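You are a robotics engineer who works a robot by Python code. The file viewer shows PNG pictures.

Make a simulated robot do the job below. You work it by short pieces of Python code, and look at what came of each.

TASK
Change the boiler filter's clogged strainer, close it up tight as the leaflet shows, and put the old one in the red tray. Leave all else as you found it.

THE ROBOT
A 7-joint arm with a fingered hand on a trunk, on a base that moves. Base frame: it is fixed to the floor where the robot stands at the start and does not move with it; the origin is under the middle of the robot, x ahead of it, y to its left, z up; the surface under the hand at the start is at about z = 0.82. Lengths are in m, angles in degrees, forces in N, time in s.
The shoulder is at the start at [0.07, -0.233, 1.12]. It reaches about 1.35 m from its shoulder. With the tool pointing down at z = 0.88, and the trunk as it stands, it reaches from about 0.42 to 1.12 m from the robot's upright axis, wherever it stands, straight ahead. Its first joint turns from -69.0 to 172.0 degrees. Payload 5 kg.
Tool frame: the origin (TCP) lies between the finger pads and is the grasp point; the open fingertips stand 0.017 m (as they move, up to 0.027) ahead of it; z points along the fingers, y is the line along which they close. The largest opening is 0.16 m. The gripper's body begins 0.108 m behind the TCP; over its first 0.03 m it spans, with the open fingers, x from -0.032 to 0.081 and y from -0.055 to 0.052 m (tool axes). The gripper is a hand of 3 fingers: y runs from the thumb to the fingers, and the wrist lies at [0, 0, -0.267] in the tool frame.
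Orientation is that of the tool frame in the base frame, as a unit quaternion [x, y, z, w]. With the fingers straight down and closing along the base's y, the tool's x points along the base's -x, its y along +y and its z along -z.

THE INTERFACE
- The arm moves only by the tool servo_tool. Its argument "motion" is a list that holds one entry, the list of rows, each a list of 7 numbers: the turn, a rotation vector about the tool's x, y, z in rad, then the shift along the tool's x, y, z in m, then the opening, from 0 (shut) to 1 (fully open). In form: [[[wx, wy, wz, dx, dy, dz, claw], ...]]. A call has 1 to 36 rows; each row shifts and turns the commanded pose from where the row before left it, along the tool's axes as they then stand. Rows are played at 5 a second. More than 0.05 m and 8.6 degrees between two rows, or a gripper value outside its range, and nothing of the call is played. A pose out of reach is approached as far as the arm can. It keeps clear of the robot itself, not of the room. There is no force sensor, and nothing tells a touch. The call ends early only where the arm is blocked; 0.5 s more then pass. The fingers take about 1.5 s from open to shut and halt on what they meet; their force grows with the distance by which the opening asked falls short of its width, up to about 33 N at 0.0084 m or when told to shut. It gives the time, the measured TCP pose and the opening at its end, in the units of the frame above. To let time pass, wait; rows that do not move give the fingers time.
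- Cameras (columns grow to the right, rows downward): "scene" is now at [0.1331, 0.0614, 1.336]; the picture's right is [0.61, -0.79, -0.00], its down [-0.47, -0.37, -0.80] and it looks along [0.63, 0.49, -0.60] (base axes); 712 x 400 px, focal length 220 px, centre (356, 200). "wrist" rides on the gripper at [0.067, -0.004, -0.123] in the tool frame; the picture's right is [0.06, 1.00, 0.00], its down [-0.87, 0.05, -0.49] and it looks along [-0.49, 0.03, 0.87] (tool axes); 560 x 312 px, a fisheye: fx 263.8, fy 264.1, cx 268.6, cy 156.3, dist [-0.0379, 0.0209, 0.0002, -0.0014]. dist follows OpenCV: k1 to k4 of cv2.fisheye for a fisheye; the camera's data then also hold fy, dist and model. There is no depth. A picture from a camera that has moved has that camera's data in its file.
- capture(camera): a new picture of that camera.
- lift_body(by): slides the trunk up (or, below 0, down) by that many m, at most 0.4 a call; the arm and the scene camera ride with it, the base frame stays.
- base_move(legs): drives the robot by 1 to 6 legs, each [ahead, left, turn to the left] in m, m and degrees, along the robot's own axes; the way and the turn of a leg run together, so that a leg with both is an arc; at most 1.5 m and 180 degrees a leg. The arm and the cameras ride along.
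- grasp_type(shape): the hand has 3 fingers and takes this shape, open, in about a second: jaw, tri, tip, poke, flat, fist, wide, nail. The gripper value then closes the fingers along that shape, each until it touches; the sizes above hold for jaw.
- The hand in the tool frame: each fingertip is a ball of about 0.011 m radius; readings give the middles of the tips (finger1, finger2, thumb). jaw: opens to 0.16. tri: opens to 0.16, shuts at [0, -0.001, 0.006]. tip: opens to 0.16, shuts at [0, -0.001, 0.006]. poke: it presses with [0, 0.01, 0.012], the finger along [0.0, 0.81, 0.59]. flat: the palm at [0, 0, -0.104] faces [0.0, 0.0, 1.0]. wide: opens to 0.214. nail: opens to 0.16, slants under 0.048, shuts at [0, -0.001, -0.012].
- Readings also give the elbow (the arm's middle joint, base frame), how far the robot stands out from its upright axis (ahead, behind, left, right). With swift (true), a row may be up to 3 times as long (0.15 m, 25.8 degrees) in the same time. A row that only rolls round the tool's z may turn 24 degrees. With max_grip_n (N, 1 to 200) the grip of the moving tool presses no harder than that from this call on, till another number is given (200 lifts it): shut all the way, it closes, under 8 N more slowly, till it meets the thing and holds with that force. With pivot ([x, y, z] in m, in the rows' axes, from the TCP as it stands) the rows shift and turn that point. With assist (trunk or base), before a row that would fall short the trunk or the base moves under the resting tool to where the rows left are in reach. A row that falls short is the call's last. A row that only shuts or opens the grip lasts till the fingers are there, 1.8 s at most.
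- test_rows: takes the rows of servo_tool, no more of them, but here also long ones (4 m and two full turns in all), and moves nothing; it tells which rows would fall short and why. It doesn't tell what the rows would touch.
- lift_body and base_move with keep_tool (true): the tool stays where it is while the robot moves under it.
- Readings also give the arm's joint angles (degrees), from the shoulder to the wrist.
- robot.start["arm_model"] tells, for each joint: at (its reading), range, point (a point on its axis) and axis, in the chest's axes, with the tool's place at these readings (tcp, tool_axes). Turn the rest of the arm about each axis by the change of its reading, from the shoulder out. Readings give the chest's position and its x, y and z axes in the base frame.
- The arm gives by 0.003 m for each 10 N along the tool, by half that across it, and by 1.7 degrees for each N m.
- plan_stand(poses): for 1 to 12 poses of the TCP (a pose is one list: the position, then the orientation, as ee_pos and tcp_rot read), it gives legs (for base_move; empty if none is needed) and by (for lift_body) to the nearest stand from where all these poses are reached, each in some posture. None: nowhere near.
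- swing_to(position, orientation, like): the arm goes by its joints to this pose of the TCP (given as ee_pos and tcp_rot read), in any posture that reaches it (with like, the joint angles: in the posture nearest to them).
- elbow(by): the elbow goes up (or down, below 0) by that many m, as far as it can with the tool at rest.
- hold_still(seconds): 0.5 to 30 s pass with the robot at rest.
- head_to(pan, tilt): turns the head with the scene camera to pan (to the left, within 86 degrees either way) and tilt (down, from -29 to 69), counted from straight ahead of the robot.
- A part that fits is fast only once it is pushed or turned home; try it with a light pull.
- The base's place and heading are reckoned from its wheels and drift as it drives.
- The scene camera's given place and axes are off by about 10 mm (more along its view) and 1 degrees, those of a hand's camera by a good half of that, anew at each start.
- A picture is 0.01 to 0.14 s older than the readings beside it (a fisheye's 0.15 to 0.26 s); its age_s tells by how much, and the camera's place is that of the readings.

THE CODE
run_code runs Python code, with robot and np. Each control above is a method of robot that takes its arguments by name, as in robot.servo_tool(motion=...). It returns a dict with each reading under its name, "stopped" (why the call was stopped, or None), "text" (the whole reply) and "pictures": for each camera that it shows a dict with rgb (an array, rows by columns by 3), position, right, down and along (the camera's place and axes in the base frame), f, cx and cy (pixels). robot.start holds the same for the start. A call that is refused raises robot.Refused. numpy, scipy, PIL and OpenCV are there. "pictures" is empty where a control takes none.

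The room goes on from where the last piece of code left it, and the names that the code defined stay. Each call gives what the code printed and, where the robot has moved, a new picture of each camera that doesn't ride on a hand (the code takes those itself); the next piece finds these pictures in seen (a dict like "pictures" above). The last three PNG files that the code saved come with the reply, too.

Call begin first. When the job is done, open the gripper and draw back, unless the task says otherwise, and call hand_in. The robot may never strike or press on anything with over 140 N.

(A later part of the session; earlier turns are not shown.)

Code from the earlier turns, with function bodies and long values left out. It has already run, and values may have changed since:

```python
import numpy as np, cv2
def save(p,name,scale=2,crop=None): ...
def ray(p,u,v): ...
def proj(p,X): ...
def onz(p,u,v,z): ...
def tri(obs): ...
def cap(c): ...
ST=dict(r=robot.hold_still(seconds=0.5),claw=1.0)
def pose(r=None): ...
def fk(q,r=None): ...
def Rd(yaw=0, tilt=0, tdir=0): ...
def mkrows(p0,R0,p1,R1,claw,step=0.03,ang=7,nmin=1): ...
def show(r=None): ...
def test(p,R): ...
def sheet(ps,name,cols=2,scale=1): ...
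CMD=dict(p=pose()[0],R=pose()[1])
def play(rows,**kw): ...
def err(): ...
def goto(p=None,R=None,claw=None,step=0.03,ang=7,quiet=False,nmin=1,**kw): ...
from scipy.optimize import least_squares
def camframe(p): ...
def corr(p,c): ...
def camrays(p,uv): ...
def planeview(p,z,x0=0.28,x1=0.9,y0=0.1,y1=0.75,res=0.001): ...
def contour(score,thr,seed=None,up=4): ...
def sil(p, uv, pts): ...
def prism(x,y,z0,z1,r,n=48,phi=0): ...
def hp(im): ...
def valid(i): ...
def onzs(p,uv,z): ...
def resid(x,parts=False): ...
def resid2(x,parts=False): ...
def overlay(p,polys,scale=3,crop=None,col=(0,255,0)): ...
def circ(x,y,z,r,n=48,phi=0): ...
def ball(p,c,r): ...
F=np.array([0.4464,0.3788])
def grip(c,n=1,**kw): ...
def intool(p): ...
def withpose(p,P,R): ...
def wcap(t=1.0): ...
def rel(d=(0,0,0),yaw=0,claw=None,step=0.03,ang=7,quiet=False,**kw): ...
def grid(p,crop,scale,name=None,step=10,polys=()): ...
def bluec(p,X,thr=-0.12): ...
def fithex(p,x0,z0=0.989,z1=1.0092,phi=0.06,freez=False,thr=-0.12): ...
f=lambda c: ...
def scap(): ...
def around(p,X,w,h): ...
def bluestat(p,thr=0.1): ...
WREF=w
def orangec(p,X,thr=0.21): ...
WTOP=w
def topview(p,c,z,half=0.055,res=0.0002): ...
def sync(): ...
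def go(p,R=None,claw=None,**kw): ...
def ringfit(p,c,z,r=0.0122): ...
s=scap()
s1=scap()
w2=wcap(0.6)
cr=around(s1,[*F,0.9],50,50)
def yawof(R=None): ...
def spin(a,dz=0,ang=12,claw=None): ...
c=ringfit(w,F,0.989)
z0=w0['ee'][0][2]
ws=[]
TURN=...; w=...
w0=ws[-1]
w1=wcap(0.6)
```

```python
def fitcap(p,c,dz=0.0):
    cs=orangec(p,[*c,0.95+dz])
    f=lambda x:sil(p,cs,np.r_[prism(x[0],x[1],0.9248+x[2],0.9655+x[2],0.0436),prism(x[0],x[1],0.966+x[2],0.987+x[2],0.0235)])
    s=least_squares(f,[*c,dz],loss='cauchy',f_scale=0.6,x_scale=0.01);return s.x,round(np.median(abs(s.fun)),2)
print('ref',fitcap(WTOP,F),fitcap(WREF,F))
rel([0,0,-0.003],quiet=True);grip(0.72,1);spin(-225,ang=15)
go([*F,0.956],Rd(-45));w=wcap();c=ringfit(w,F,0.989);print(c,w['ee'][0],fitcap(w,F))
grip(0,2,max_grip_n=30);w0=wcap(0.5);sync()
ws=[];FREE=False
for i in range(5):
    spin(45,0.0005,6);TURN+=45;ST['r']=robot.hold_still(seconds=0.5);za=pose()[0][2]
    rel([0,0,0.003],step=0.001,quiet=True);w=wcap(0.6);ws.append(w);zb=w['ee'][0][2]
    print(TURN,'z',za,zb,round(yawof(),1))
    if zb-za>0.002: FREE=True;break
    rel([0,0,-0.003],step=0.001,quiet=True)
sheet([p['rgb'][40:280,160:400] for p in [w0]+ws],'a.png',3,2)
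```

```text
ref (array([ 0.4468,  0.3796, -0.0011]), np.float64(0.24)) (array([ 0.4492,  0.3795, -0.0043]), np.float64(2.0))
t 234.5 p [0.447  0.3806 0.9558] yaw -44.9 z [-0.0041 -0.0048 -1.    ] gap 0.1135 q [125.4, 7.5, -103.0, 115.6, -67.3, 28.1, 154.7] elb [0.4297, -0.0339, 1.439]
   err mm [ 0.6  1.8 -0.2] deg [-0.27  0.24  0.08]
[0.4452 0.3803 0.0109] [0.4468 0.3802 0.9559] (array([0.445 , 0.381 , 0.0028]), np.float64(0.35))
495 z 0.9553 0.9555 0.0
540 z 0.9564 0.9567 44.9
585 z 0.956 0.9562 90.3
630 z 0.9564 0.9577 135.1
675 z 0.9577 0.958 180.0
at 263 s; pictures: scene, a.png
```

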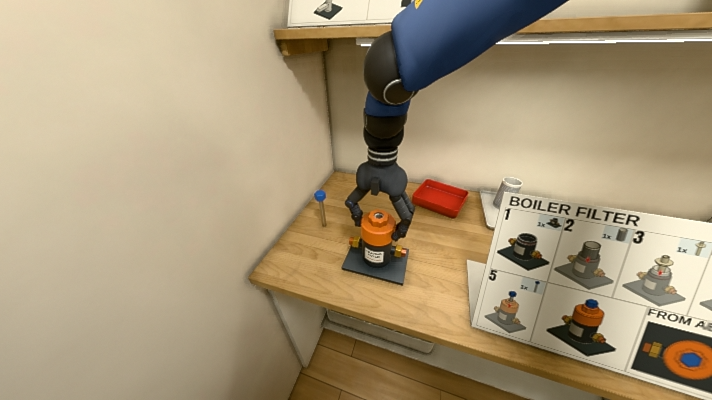

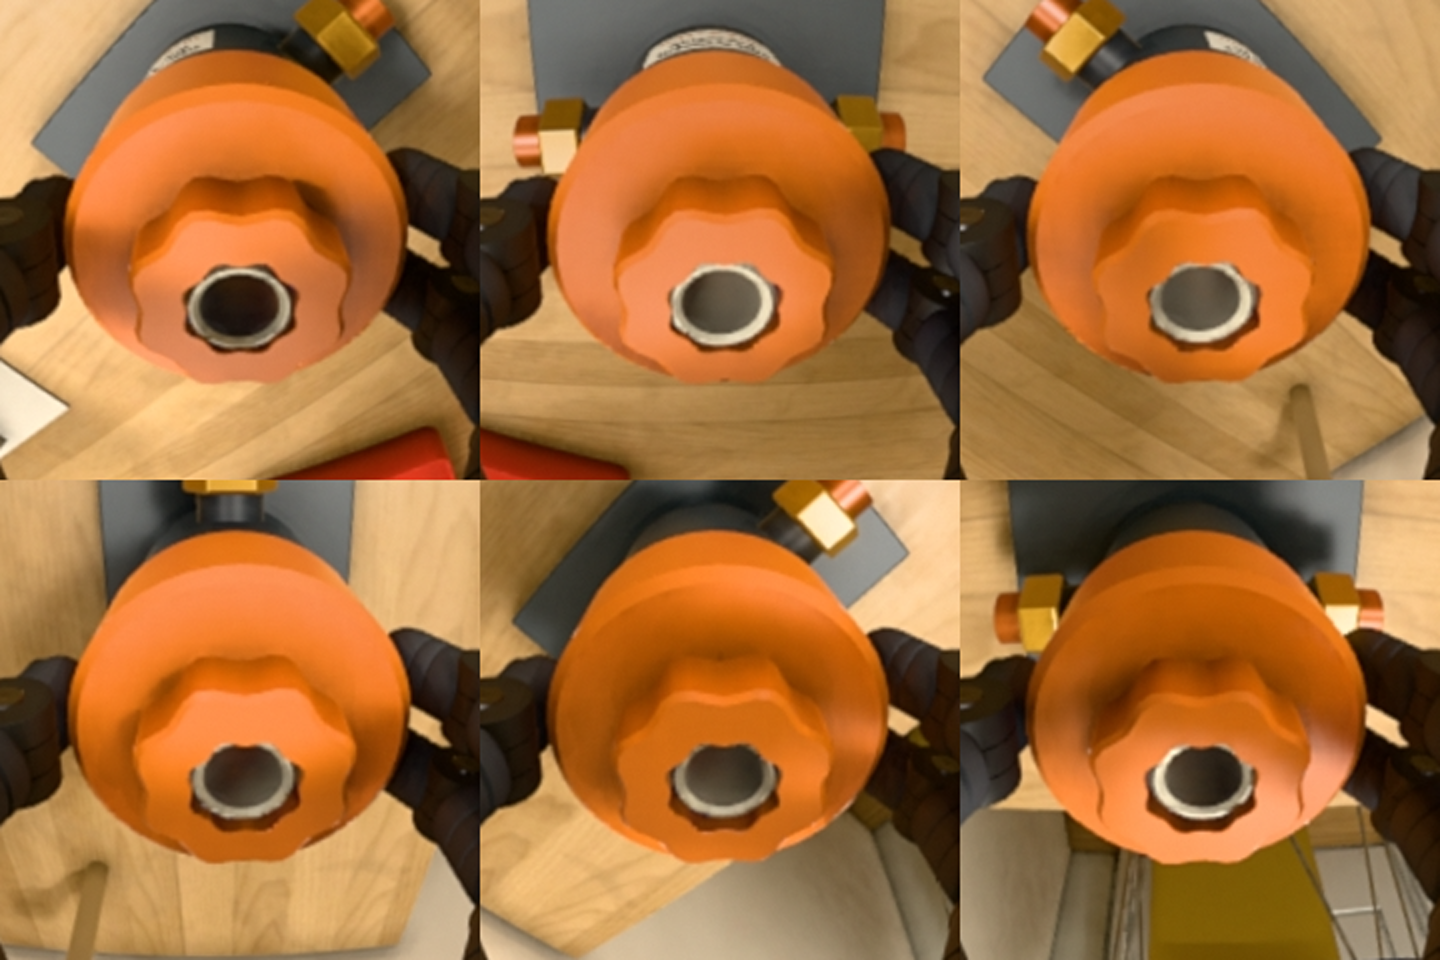

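```python
def unstroke(z):
    global TURN,FREE,ws,w0
    grip(0.72,1);spin(-225,ang=15)
    go([*F,z],Rd(-45),quiet=True);w=wcap();c=fitcap(w,F,z-0.952);print(c,w['ee'][0])
    rel([*(c[0][:2]-w['ee'][0][:2])*0.7,0],quiet=True)
    grip(0,2,max_grip_n=30);w0=wcap(0.5);sync()
    ws=[];FREE=False
    for i in range(5):
        spin(45,0.0005,6);TURN+=45;ST['r']=robot.hold_still(seconds=0.5);za=pose()[0][2]
        rel([0,0,0.003],step=0.001,quiet=True);w=wcap(0.6);ws.append(w);zb=w['ee'][0][2]
        print(TURN,'z',za,zb,round(yawof(),1))
        if zb-za>0.002: FREE=True;break
        rel([0,0,-0.003],step=0.001,quiet=True)
    sheet([p['rgb'][40:280,160:400] for p in [w0]+ws],'a.png',3,2)
unstroke(0.957)
```

```text
(array([0.4469, 0.3797, 0.0047]), np.float64(0.39)) [0.448  0.3776 0.9583]
720 z 0.9584 0.9588 0.5
765 z 0.9583 0.9585 45.2
810 z 0.9598 0.9601 90.2
855 z 0.9596 0.9599 134.9
900 z 0.9622 0.9632 -179.9
at 298 s; pictures: scene, a.png
```

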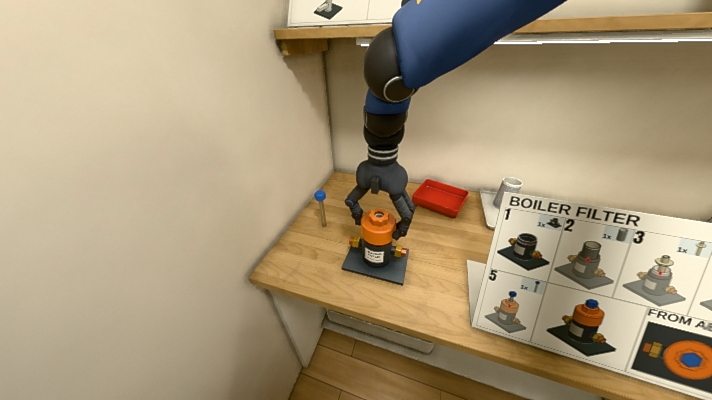

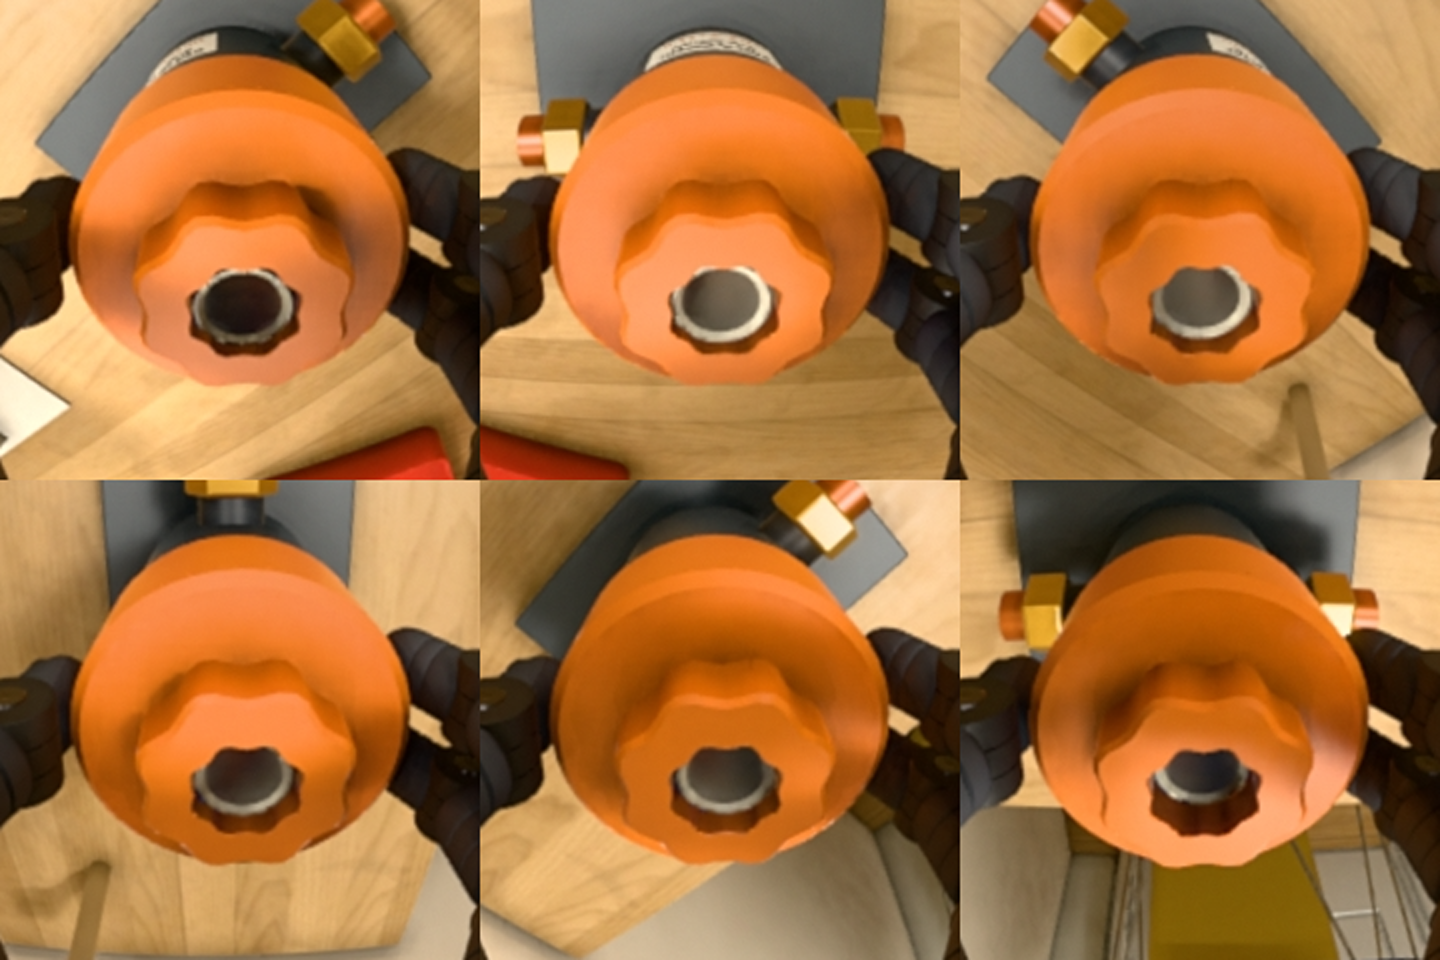

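```python
ws=[wcap(0.5)];print(ws[0]['ee'][0],CMD['p'])
for i in range(2):
    rel([0,0,0.003],step=0.001,quiet=True);w=wcap(0.6);ws.append(w);print(w['ee'][0],w['raw']['position'],CMD['p'])
sheet([p['rgb'][0:280,160:400] for p in ws],'a.png',3,2)
```

```text
[0.446  0.3791 0.9619] [0.4462 0.3781 0.9598]
[0.4461 0.3802 0.9648] [0.5124 0.3842 1.0869] [0.4462 0.3781 0.9628]
[0.4449 0.38   0.9673] [0.5129 0.3835 1.0899] [0.4462 0.3781 0.9658]
at 302 s; pictures: scene, a.png
```

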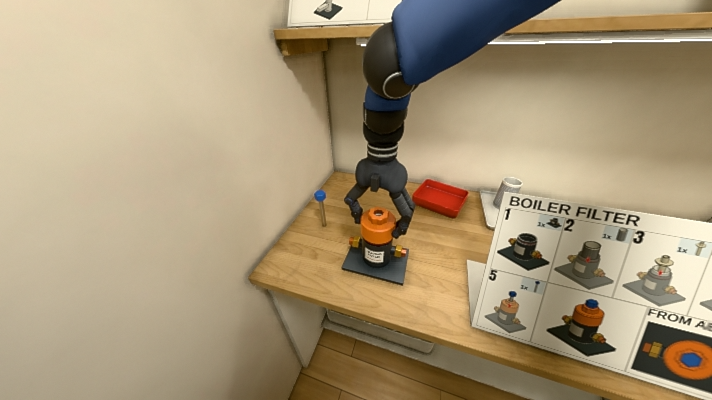

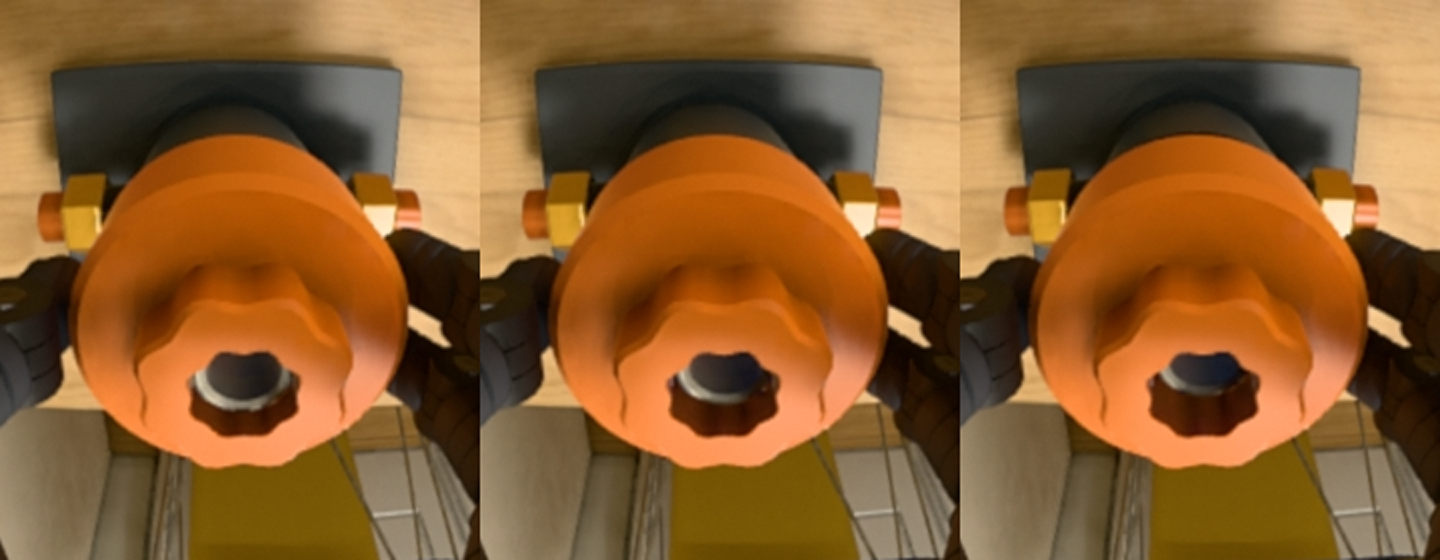

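```python
rel([0,0,0.04],step=0.004);s1=scap()
rel([0,0,0.045],step=0.006);w=wcap();s2=scap()
cr=around(s2,[*F,0.95],45,70)
sheet([p['rgb'][cr[1]:cr[3],cr[0]:cr[2]] for p in(s1,s2)],'b.png',2,7)
save(w,'a.png',2)
```

```text
t 304.4 p [0.4467 0.3789 1.0057] yaw -179.9 z [-0.002 -0.    -1.   ] gap 0.0756 q [145.4, 3.2, -120.0, 116.1, -41.4, 39.0, -64.8] elb [0.3019, 0.0011, 1.5723]
   err mm [ 0.5  0.8 -0.1] deg [ 0.32 -0.02 -0.22]
t 306.3 p [0.4479 0.3804 1.0504] yaw -179.9 z [-0.004 -0.    -1.   ] gap 0.0756 q [148.0, 4.1, -118.8, 114.0, -43.0, 43.7, -66.4] elb [0.2762, -0.0055, 1.5871]
   err mm [ 1.7  2.3 -0.4] deg [ 0.32  0.1  -0.22]
at 307 s; pictures: scene, b.png, a.png
```

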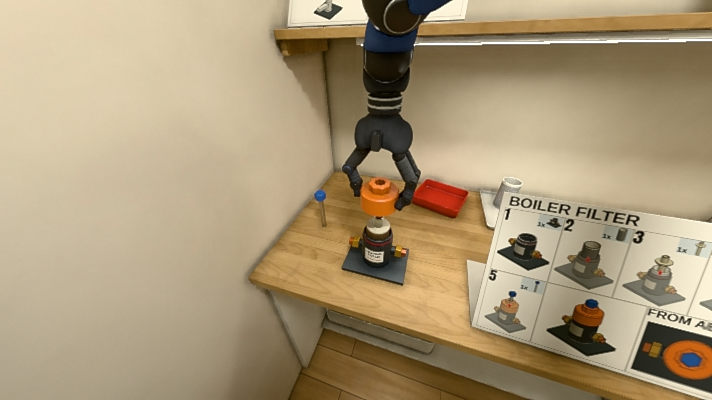

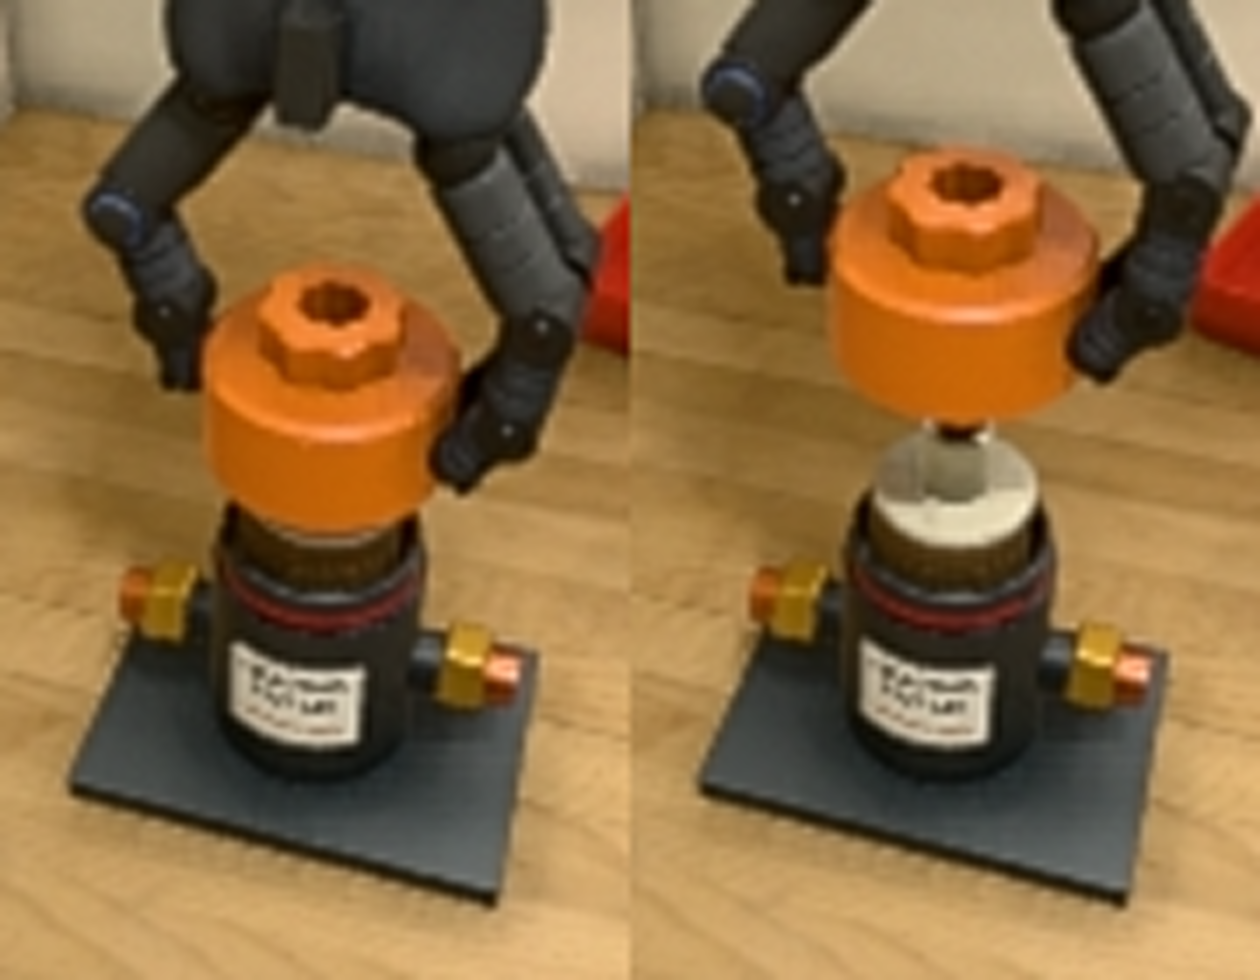

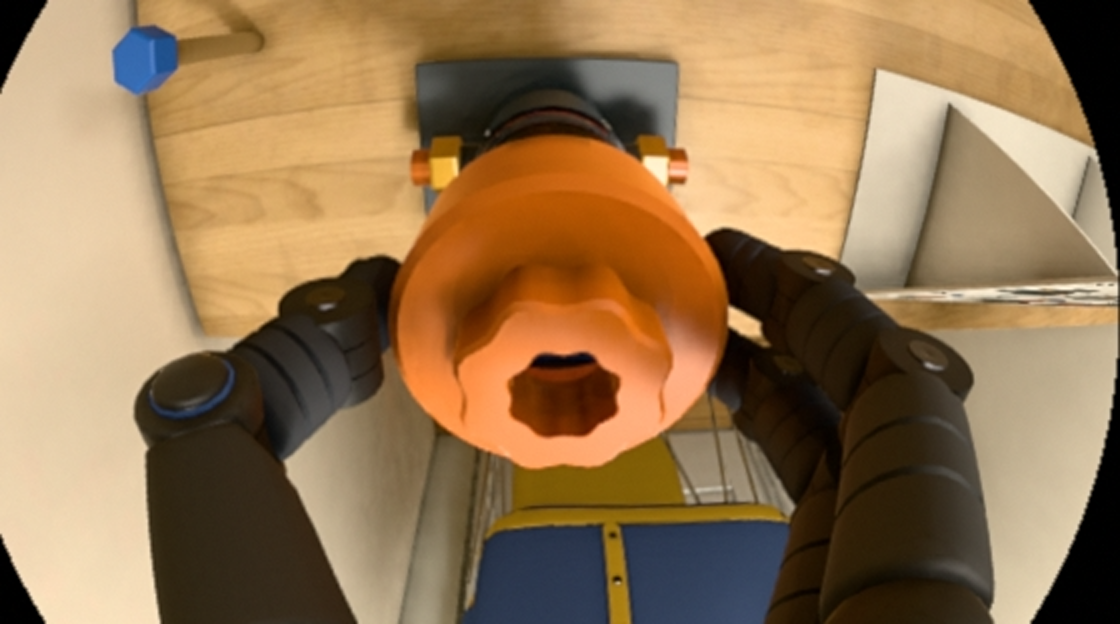

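```python
WCAPH=w;CP=np.array([0.345,0.565])
spin(-180,ang=12)
go([*CP,1.04],Rd(0),step=0.02)
go([*CP,0.862],Rd(0),step=0.018)
robot.head_to(pan=35,tilt=42)
grip(0,1,max_grip_n=10)
w=wcap(0.6);sync();ws=[w];print(w['ee'][0])
for dz in(-0.008,-0.003,-0.003,-0.002,-0.002):
    rel([0,0,dz],step=0.0015,quiet=True);w=wcap(0.6);ws.append(w);print(round(CMD['p'][2],4),w['ee'][0],w['raw']['position'])
s=scap();grid(s,around(s,[*CP,0.85],50,50),7,'b.png')
sheet([p['rgb'][0:280,160:400] for p in ws],'a.png',3,2)
```

```text
t 314.1 p [0.3447 0.5671 1.0385] yaw 0.0 z [ 0.006  0.    -1.   ] gap 0.0756 q [133.1, -10.0, -93.6, 103.3, -66.7, 37.7, 120.0] elb [0.3672, 0.1365, 1.4904]
   err mm [-0.3  2.1 -1.5] deg [ 0.   -0.34 -0.  ]
t 316.5 p [0.3457 0.5627 0.861 ] yaw -0.1 z [-0.002 -0.004 -1.   ] gap 0.0755 q [121.5, -14.0, -102.4, 108.1, -61.2, 22.6, 124.8] elb [0.4281, 0.1731, 1.3931]
   err mm [ 0.7 -2.3 -1. ] deg [-0.23  0.11 -0.11]
[0.3444 0.5617 0.8615]
0.8535 [0.3443 0.5631 0.855 ] [0.2778 0.5576 0.9766]
0.8505 [0.3428 0.564  0.8513] [0.2765 0.5588 0.9729]
0.8475 [0.3453 0.5629 0.849 ] [0.2784 0.5589 0.9691]
0.8455 [0.3452 0.5628 0.8487] [0.2783 0.559  0.9687]
0.8435 [0.3453 0.5627 0.8484] [0.2777 0.5584 0.9692]
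at 326 s; pictures: scene, b.png, a.png
```

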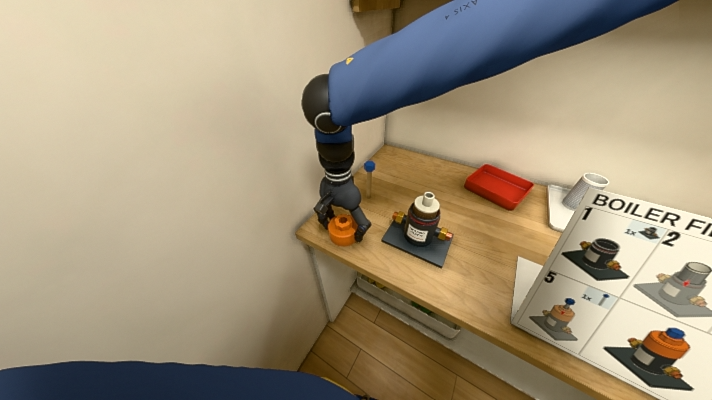

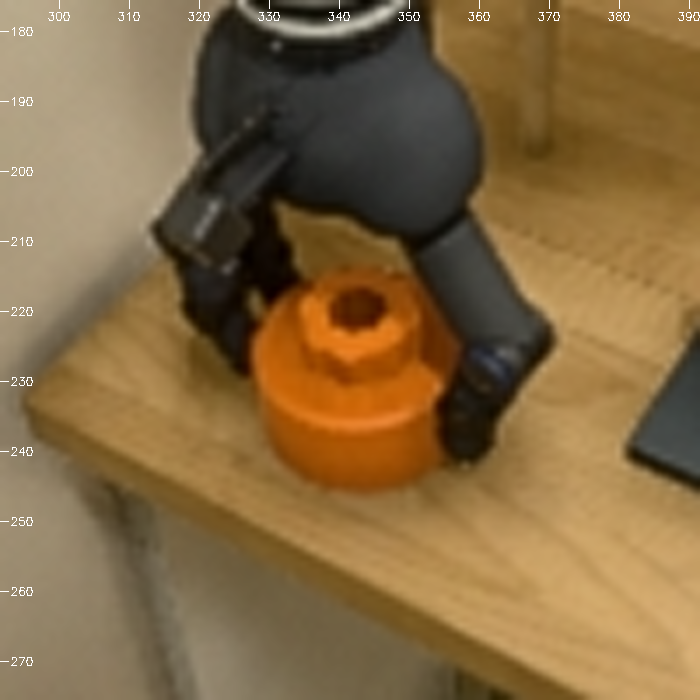

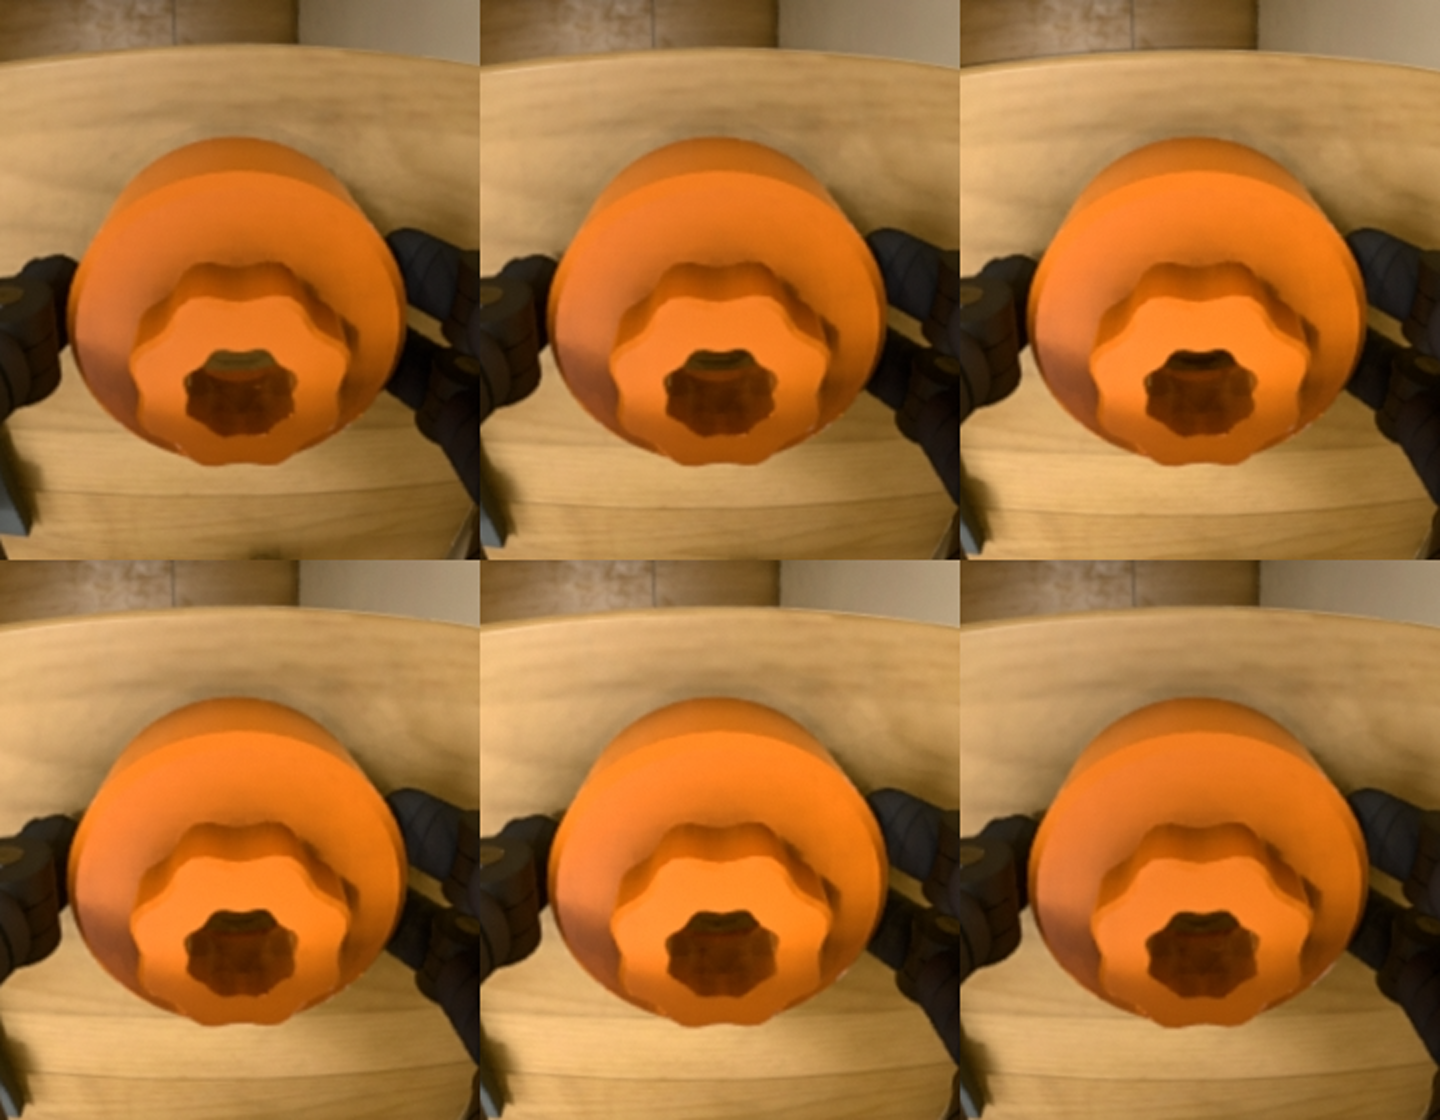

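```python
ZT=0.8195
rel([0,0,0.003],quiet=True);grip(0.72,2);w=wcap(0.5);WCAPT=w;print(fitcap(w,CP,-0.105),w['ee'][0])
rel([0,0,0.19],step=0.02)
go([*F,1.04],Rd(3.7),0.6,step=0.025);wa=wcap()
go([0.35,0.375,1.04],Rd(3.7,20));go([0.35,0.375,0.97],Rd(3.7,20));wb=wcap()
go([0.35,0.375,1.04],Rd(3.7,20))
go([*F,1.04],Rd(93.7),0.6,step=0.025);wc=wcap()
grid(wa,(200,30,350,180),6,'a.png',polys=[circ(*F,0.989,0.012),circ(*F,0.962,0.029),circ(*F,0.94,0.037)])
grid(wb,(190,100,350,290),6,'b.png',polys=[circ(*F,0.989,0.012),circ(*F,0.962,0.029),circ(*F,0.94,0.037)])
grid(wc,(200,30,350,180),6,'c.png')
robot.head_to(pan=22,tilt=36)
```

```text
(array([ 0.3454,  0.5629, -0.1053]), np.float64(0.51)) [0.3451 0.5624 0.8475]
t 331.8 p [0.3444 0.5612 1.0362] yaw 0.0 z [ 0.    -0.002 -1.   ] gap 0.1129 q [133.1, -9.5, -93.9, 104.0, -66.4, 37.8, 120.2] elb [0.3639, 0.1311, 1.4931]
   err mm [ 0.  -0.5 -0.3] deg [0.   0.   0.11]
t 334.2 p [0.4467 0.379  1.0412] yaw 3.6 z [-0.0041  0.0019 -1.    ] gap 0.0954 q [132.6, 8.9, -101.8, 113.2, -67.3, 36.5, 103.9] elb [0.3851, -0.0488, 1.4928]
   err mm [0.3 0.2 1.2] deg [ 0.11  0.23 -0.15]
t 337.1 p [0.3492 0.3801 1.0407] yaw 3.7 z [ 0.3467 -0.0012 -0.938 ] gap 0.0954 q [140.7, 3.9, -93.5, 131.1, -68.5, 21.7, 126.8] elb [0.325, -0.0014, 1.5519]
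   err mm [-0.8  5.1  0.7] deg [-0.   -0.28 -0.21]
t 338.8 p [0.351  0.3731 0.9717] yaw 4.1 z [ 0.3448 -0.0003 -0.9387] gap 0.0954 q [136.3, 1.3, -97.4, 134.2, -66.9, 13.9, 130.2] elb [0.3568, 0.0271, 1.5222]
   err mm [ 1.  -1.9  1.7] deg [-0.06 -0.17  0.13]
t 341.4 p [0.3517 0.3741 1.043 ] yaw 4.2 z [ 0.3389 -0.0001 -0.9408] gap 0.0954 q [140.9, 4.9, -93.8, 131.3, -68.1, 22.3, 125.7] elb [0.3224, -0.0103, 1.5519]
   err mm [ 1.7 -0.9  3. ] deg [-0.09  0.19  0.24]
t 344.9 p [0.4444 0.3775 1.0362] yaw 93.4 z [-0.0001  0.0028 -1.    ] gap 0.0954 q [136.7, 8.0, -106.7, 114.3, -60.5, 37.7, 16.2] elb [0.3596, -0.0409, 1.5239]
   err mm [-2.  -1.3 -3.8] deg [ 0.16  0.01 -0.3 ]
at 347 s; pictures: scene, a.png, b.png, c.png
```

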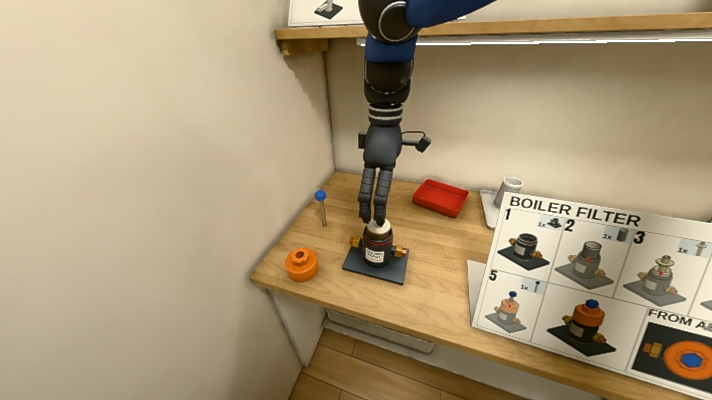

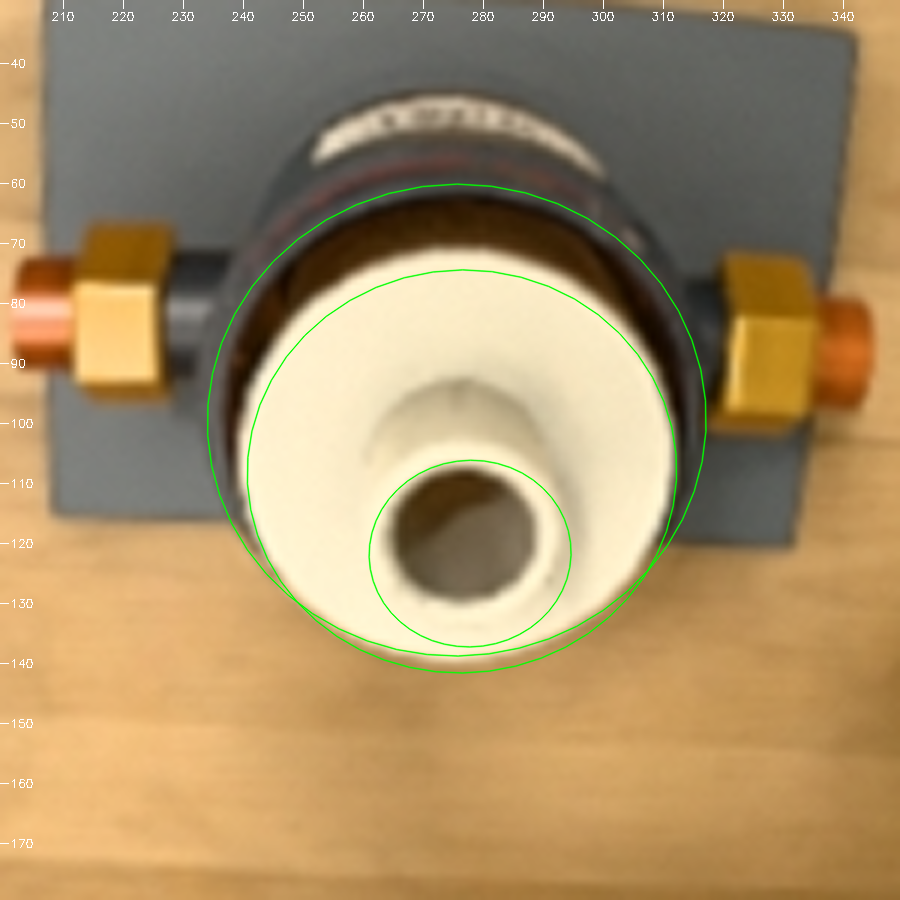

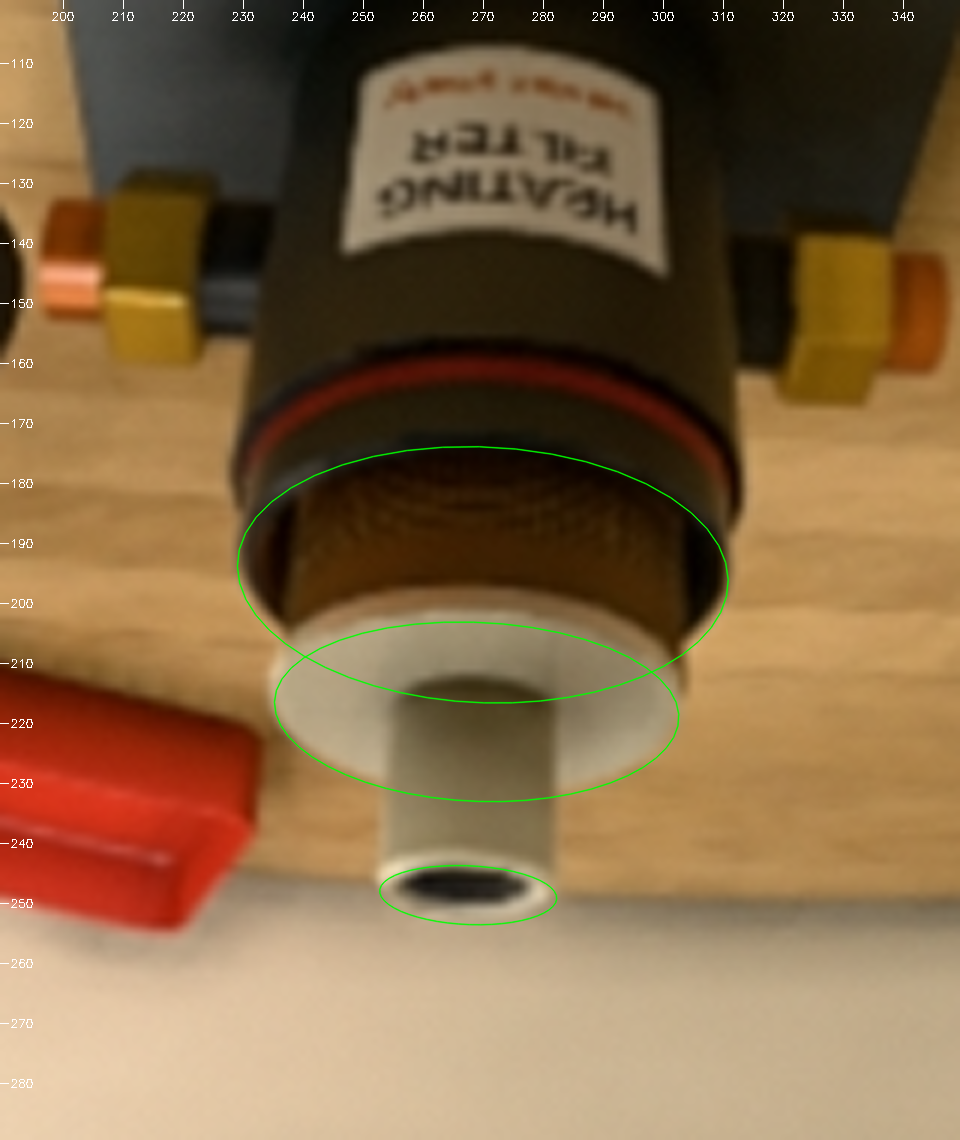

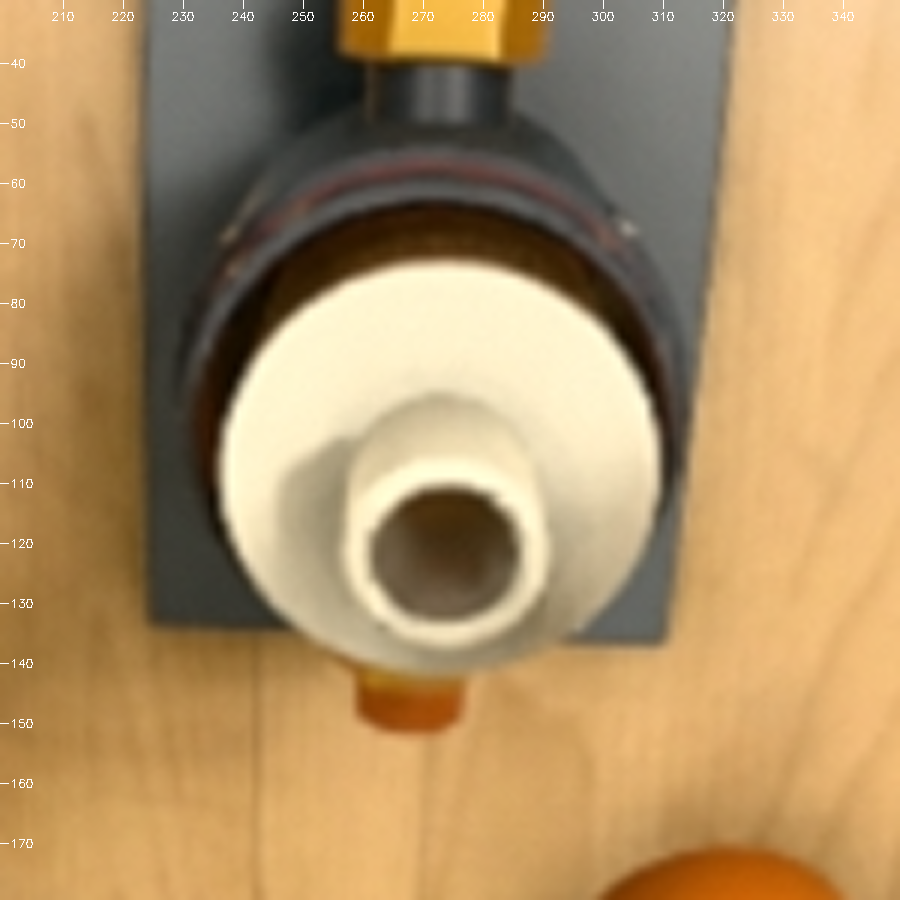

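```python
WOPEN=(wa,wb,wc)
def holefit(p,c,z,r=0.0088,thr=0.62):
    g=p['rgb'].astype(float).mean(2)
    m=np.zeros(g.shape,np.uint8);cv2.fillPoly(m,[proj(p,circ(*c,z,r+0.0045)).astype(np.int32)],1)
    hi=np.percentile(g[m>0],80);lo=np.percentile(g[m>0],25)
    sc=np.where(m>0,(hi-g)/(hi-lo),0)
    cs=contour(sc,0.5);X=onzs(p,cs,z)[:,:2]
    s=least_squares(lambda x:(np.hypot(*(X-x[:2]).T)-x[2])*1000,[*c,r],loss='cauchy',f_scale=0.3,x_scale=0.001);return s.x
print(holefit(wa,F,0.988),holefit(wc,F,0.988),tri([(wa,277,118.7),(wb,266.7,247.3),(wc,273.7,121.7)]))
go([*F,1.02],Rd(3.7),0.3);w=wcap();c=holefit(w,F,0.988);print(c,w['ee'][0])
sync();rel([*(c[:2]-w['ee'][0][:2]-[0,0.001]),0.985-w['ee'][0][2]],step=0.01)
w0=wcap();c=holefit(w0,F,0.988);print(c,w0['ee'][0])
grip(0,2,max_grip_n=10);w1=wcap();print(ST['r']['fingertips'],holefit(w1,F,0.988),w1['ee'][0])
sync();rel([0,0,0.012],step=0.003);w2=wcap();s=scap()
sheet([p['rgb'][40:240,170:390] for p in(w0,w1,w2)],'a.png',3,2.3)
grid(s,around(s,[*F,0.95],45,60),7,'b.png')
```

```text
[0.4444 0.3775 0.0087] [0.4455 0.3771 0.0086] (array([0.4451, 0.3777, 0.9875]), [array([-0.5,  0.9]), array([-0.3, -0.6]), array([0.6, 0.9])])
t 350.6 p [0.4461 0.3818 1.0203] yaw 3.8 z [ 0.0001 -0.004  -1.    ] gap 0.0468 q [129.1, 8.5, -99.8, 113.5, -70.2, 33.6, 103.9] elb [0.4053, -0.0455, 1.4706]
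   err mm [-0.3  3.   0.3] deg [-0.23 -0.01  0.08]
[0.4443 0.379  0.0088] [0.4462 0.3816 1.0203]
t 352.9 p [0.4444 0.3773 0.9858] yaw 3.8 z [-0.0019 -0.0041 -1.    ] gap 0.0468 q [127.1, 8.5, -101.1, 115.5, -68.7, 30.6, 105.4] elb [0.4198, -0.0441, 1.4561]
   err mm [ 0.1 -0.7  0.8] deg [ 0. -0.  0.]
[0.4446 0.3796 0.0088] [0.4443 0.3772 0.986 ]
[[0.0157, 0.0136, 0.0057], [-0.0159, 0.0194, 0.007], [-0.0001, -0.0185, 0.0047]] [0.4448 0.3796 0.0087] [0.4445 0.3763 0.9853]
t 358.8 p [0.4443 0.3791 0.9962] yaw 3.8 z [ 0.0001 -0.004  -1.    ] gap 0.0118 q [127.7, 8.5, -100.7, 114.9, -69.2, 31.5, 104.9] elb [0.4172, -0.0441, 1.4588]
   err mm [-0.2  2.8 -1.1] deg [-0.11 -0.   -0.  ]
at 360 s; pictures: scene, a.png, b.png
```

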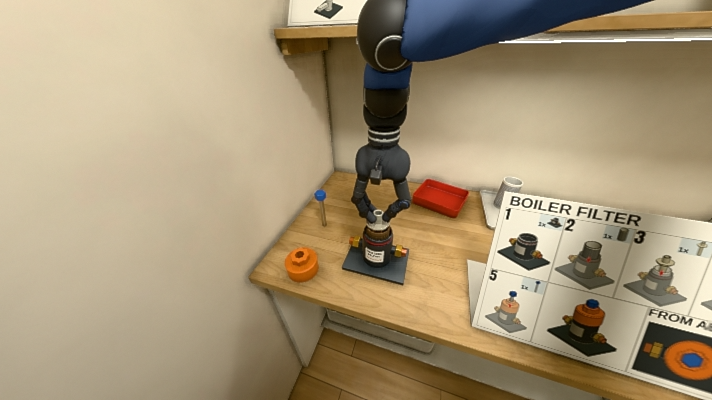

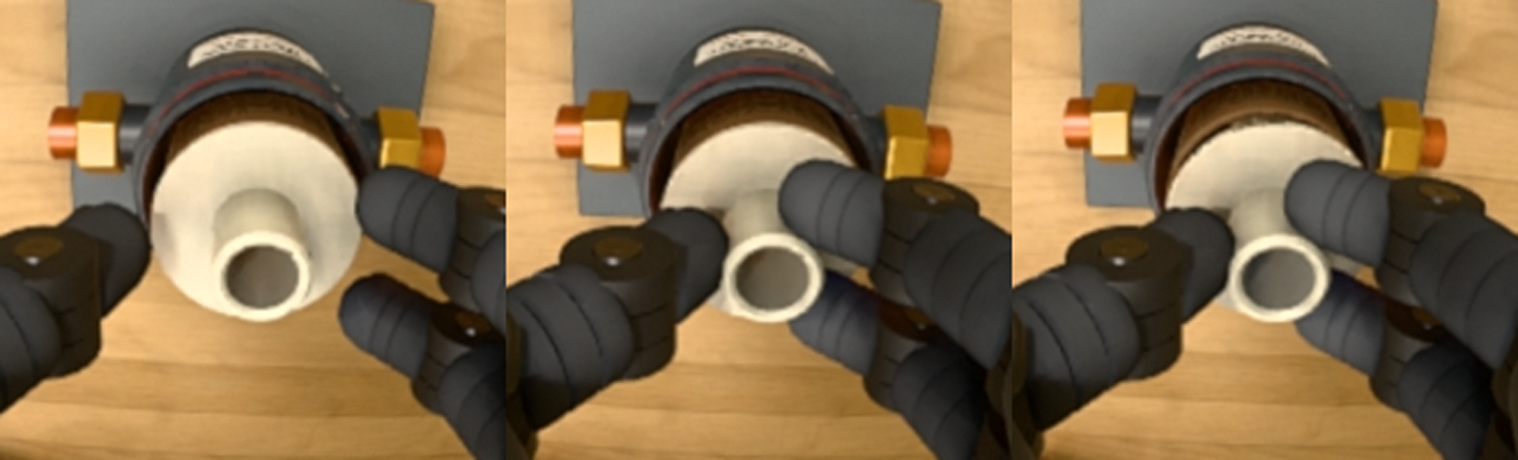

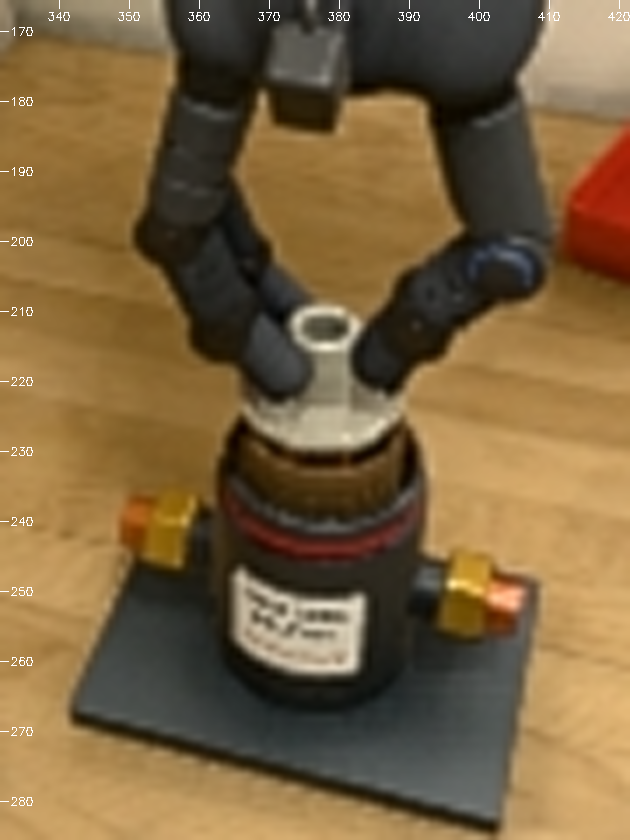

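```python
grip(0,1,max_grip_n=14)
ims=[];ws=[]
robot.head_to(pan=20,tilt=30)
for i in range(3):
    rel([0,0,0.045],step=0.008);ws.append(wcap(0.6));s=scap();ims.append(s)
u,v=proj(s,[*F,1.02])[0].astype(int)
sheet([p['rgb'][v-90:v+100,u-45:u+45] for p in ims],'b.png',3,5)
sheet([p['rgb'][0:240,150:410] for p in ws],'a.png',3,2)
```

```text
t 363.1 p [0.4463 0.3775 1.0429] yaw 3.8 z [-0.0019 -0.0021 -1.    ] gap 0.0104 q [130.8, 9.0, -99.3, 112.8, -70.9, 35.8, 102.8] elb [0.3941, -0.0519, 1.4804]
   err mm [1.8 1.2 0.6] deg [-0.    0.11 -0.  ]
t 365.3 p [0.4441 0.3772 1.088 ] yaw 3.8 z [ 0.0001 -0.002  -1.    ] gap 0.0104 q [136.2, 9.2, -101.0, 111.1, -68.9, 41.0, 101.5] elb [0.3599, -0.0537, 1.5182]
   err mm [-0.4  0.9  0.7] deg [0. 0. 0.]
t 367.5 p [0.4432 0.3773 1.1318] yaw 3.8 z [-0.0019 -0.0021 -1.    ] gap 0.0107 q [139.4, 9.1, -100.5, 108.2, -70.8, 45.2, 98.6] elb [0.3386, -0.052, 1.542]
   err mm [-1.3  1.  -0.5] deg [-0.    0.11 -0.  ]
at 368 s; pictures: scene, b.png, a.png
```

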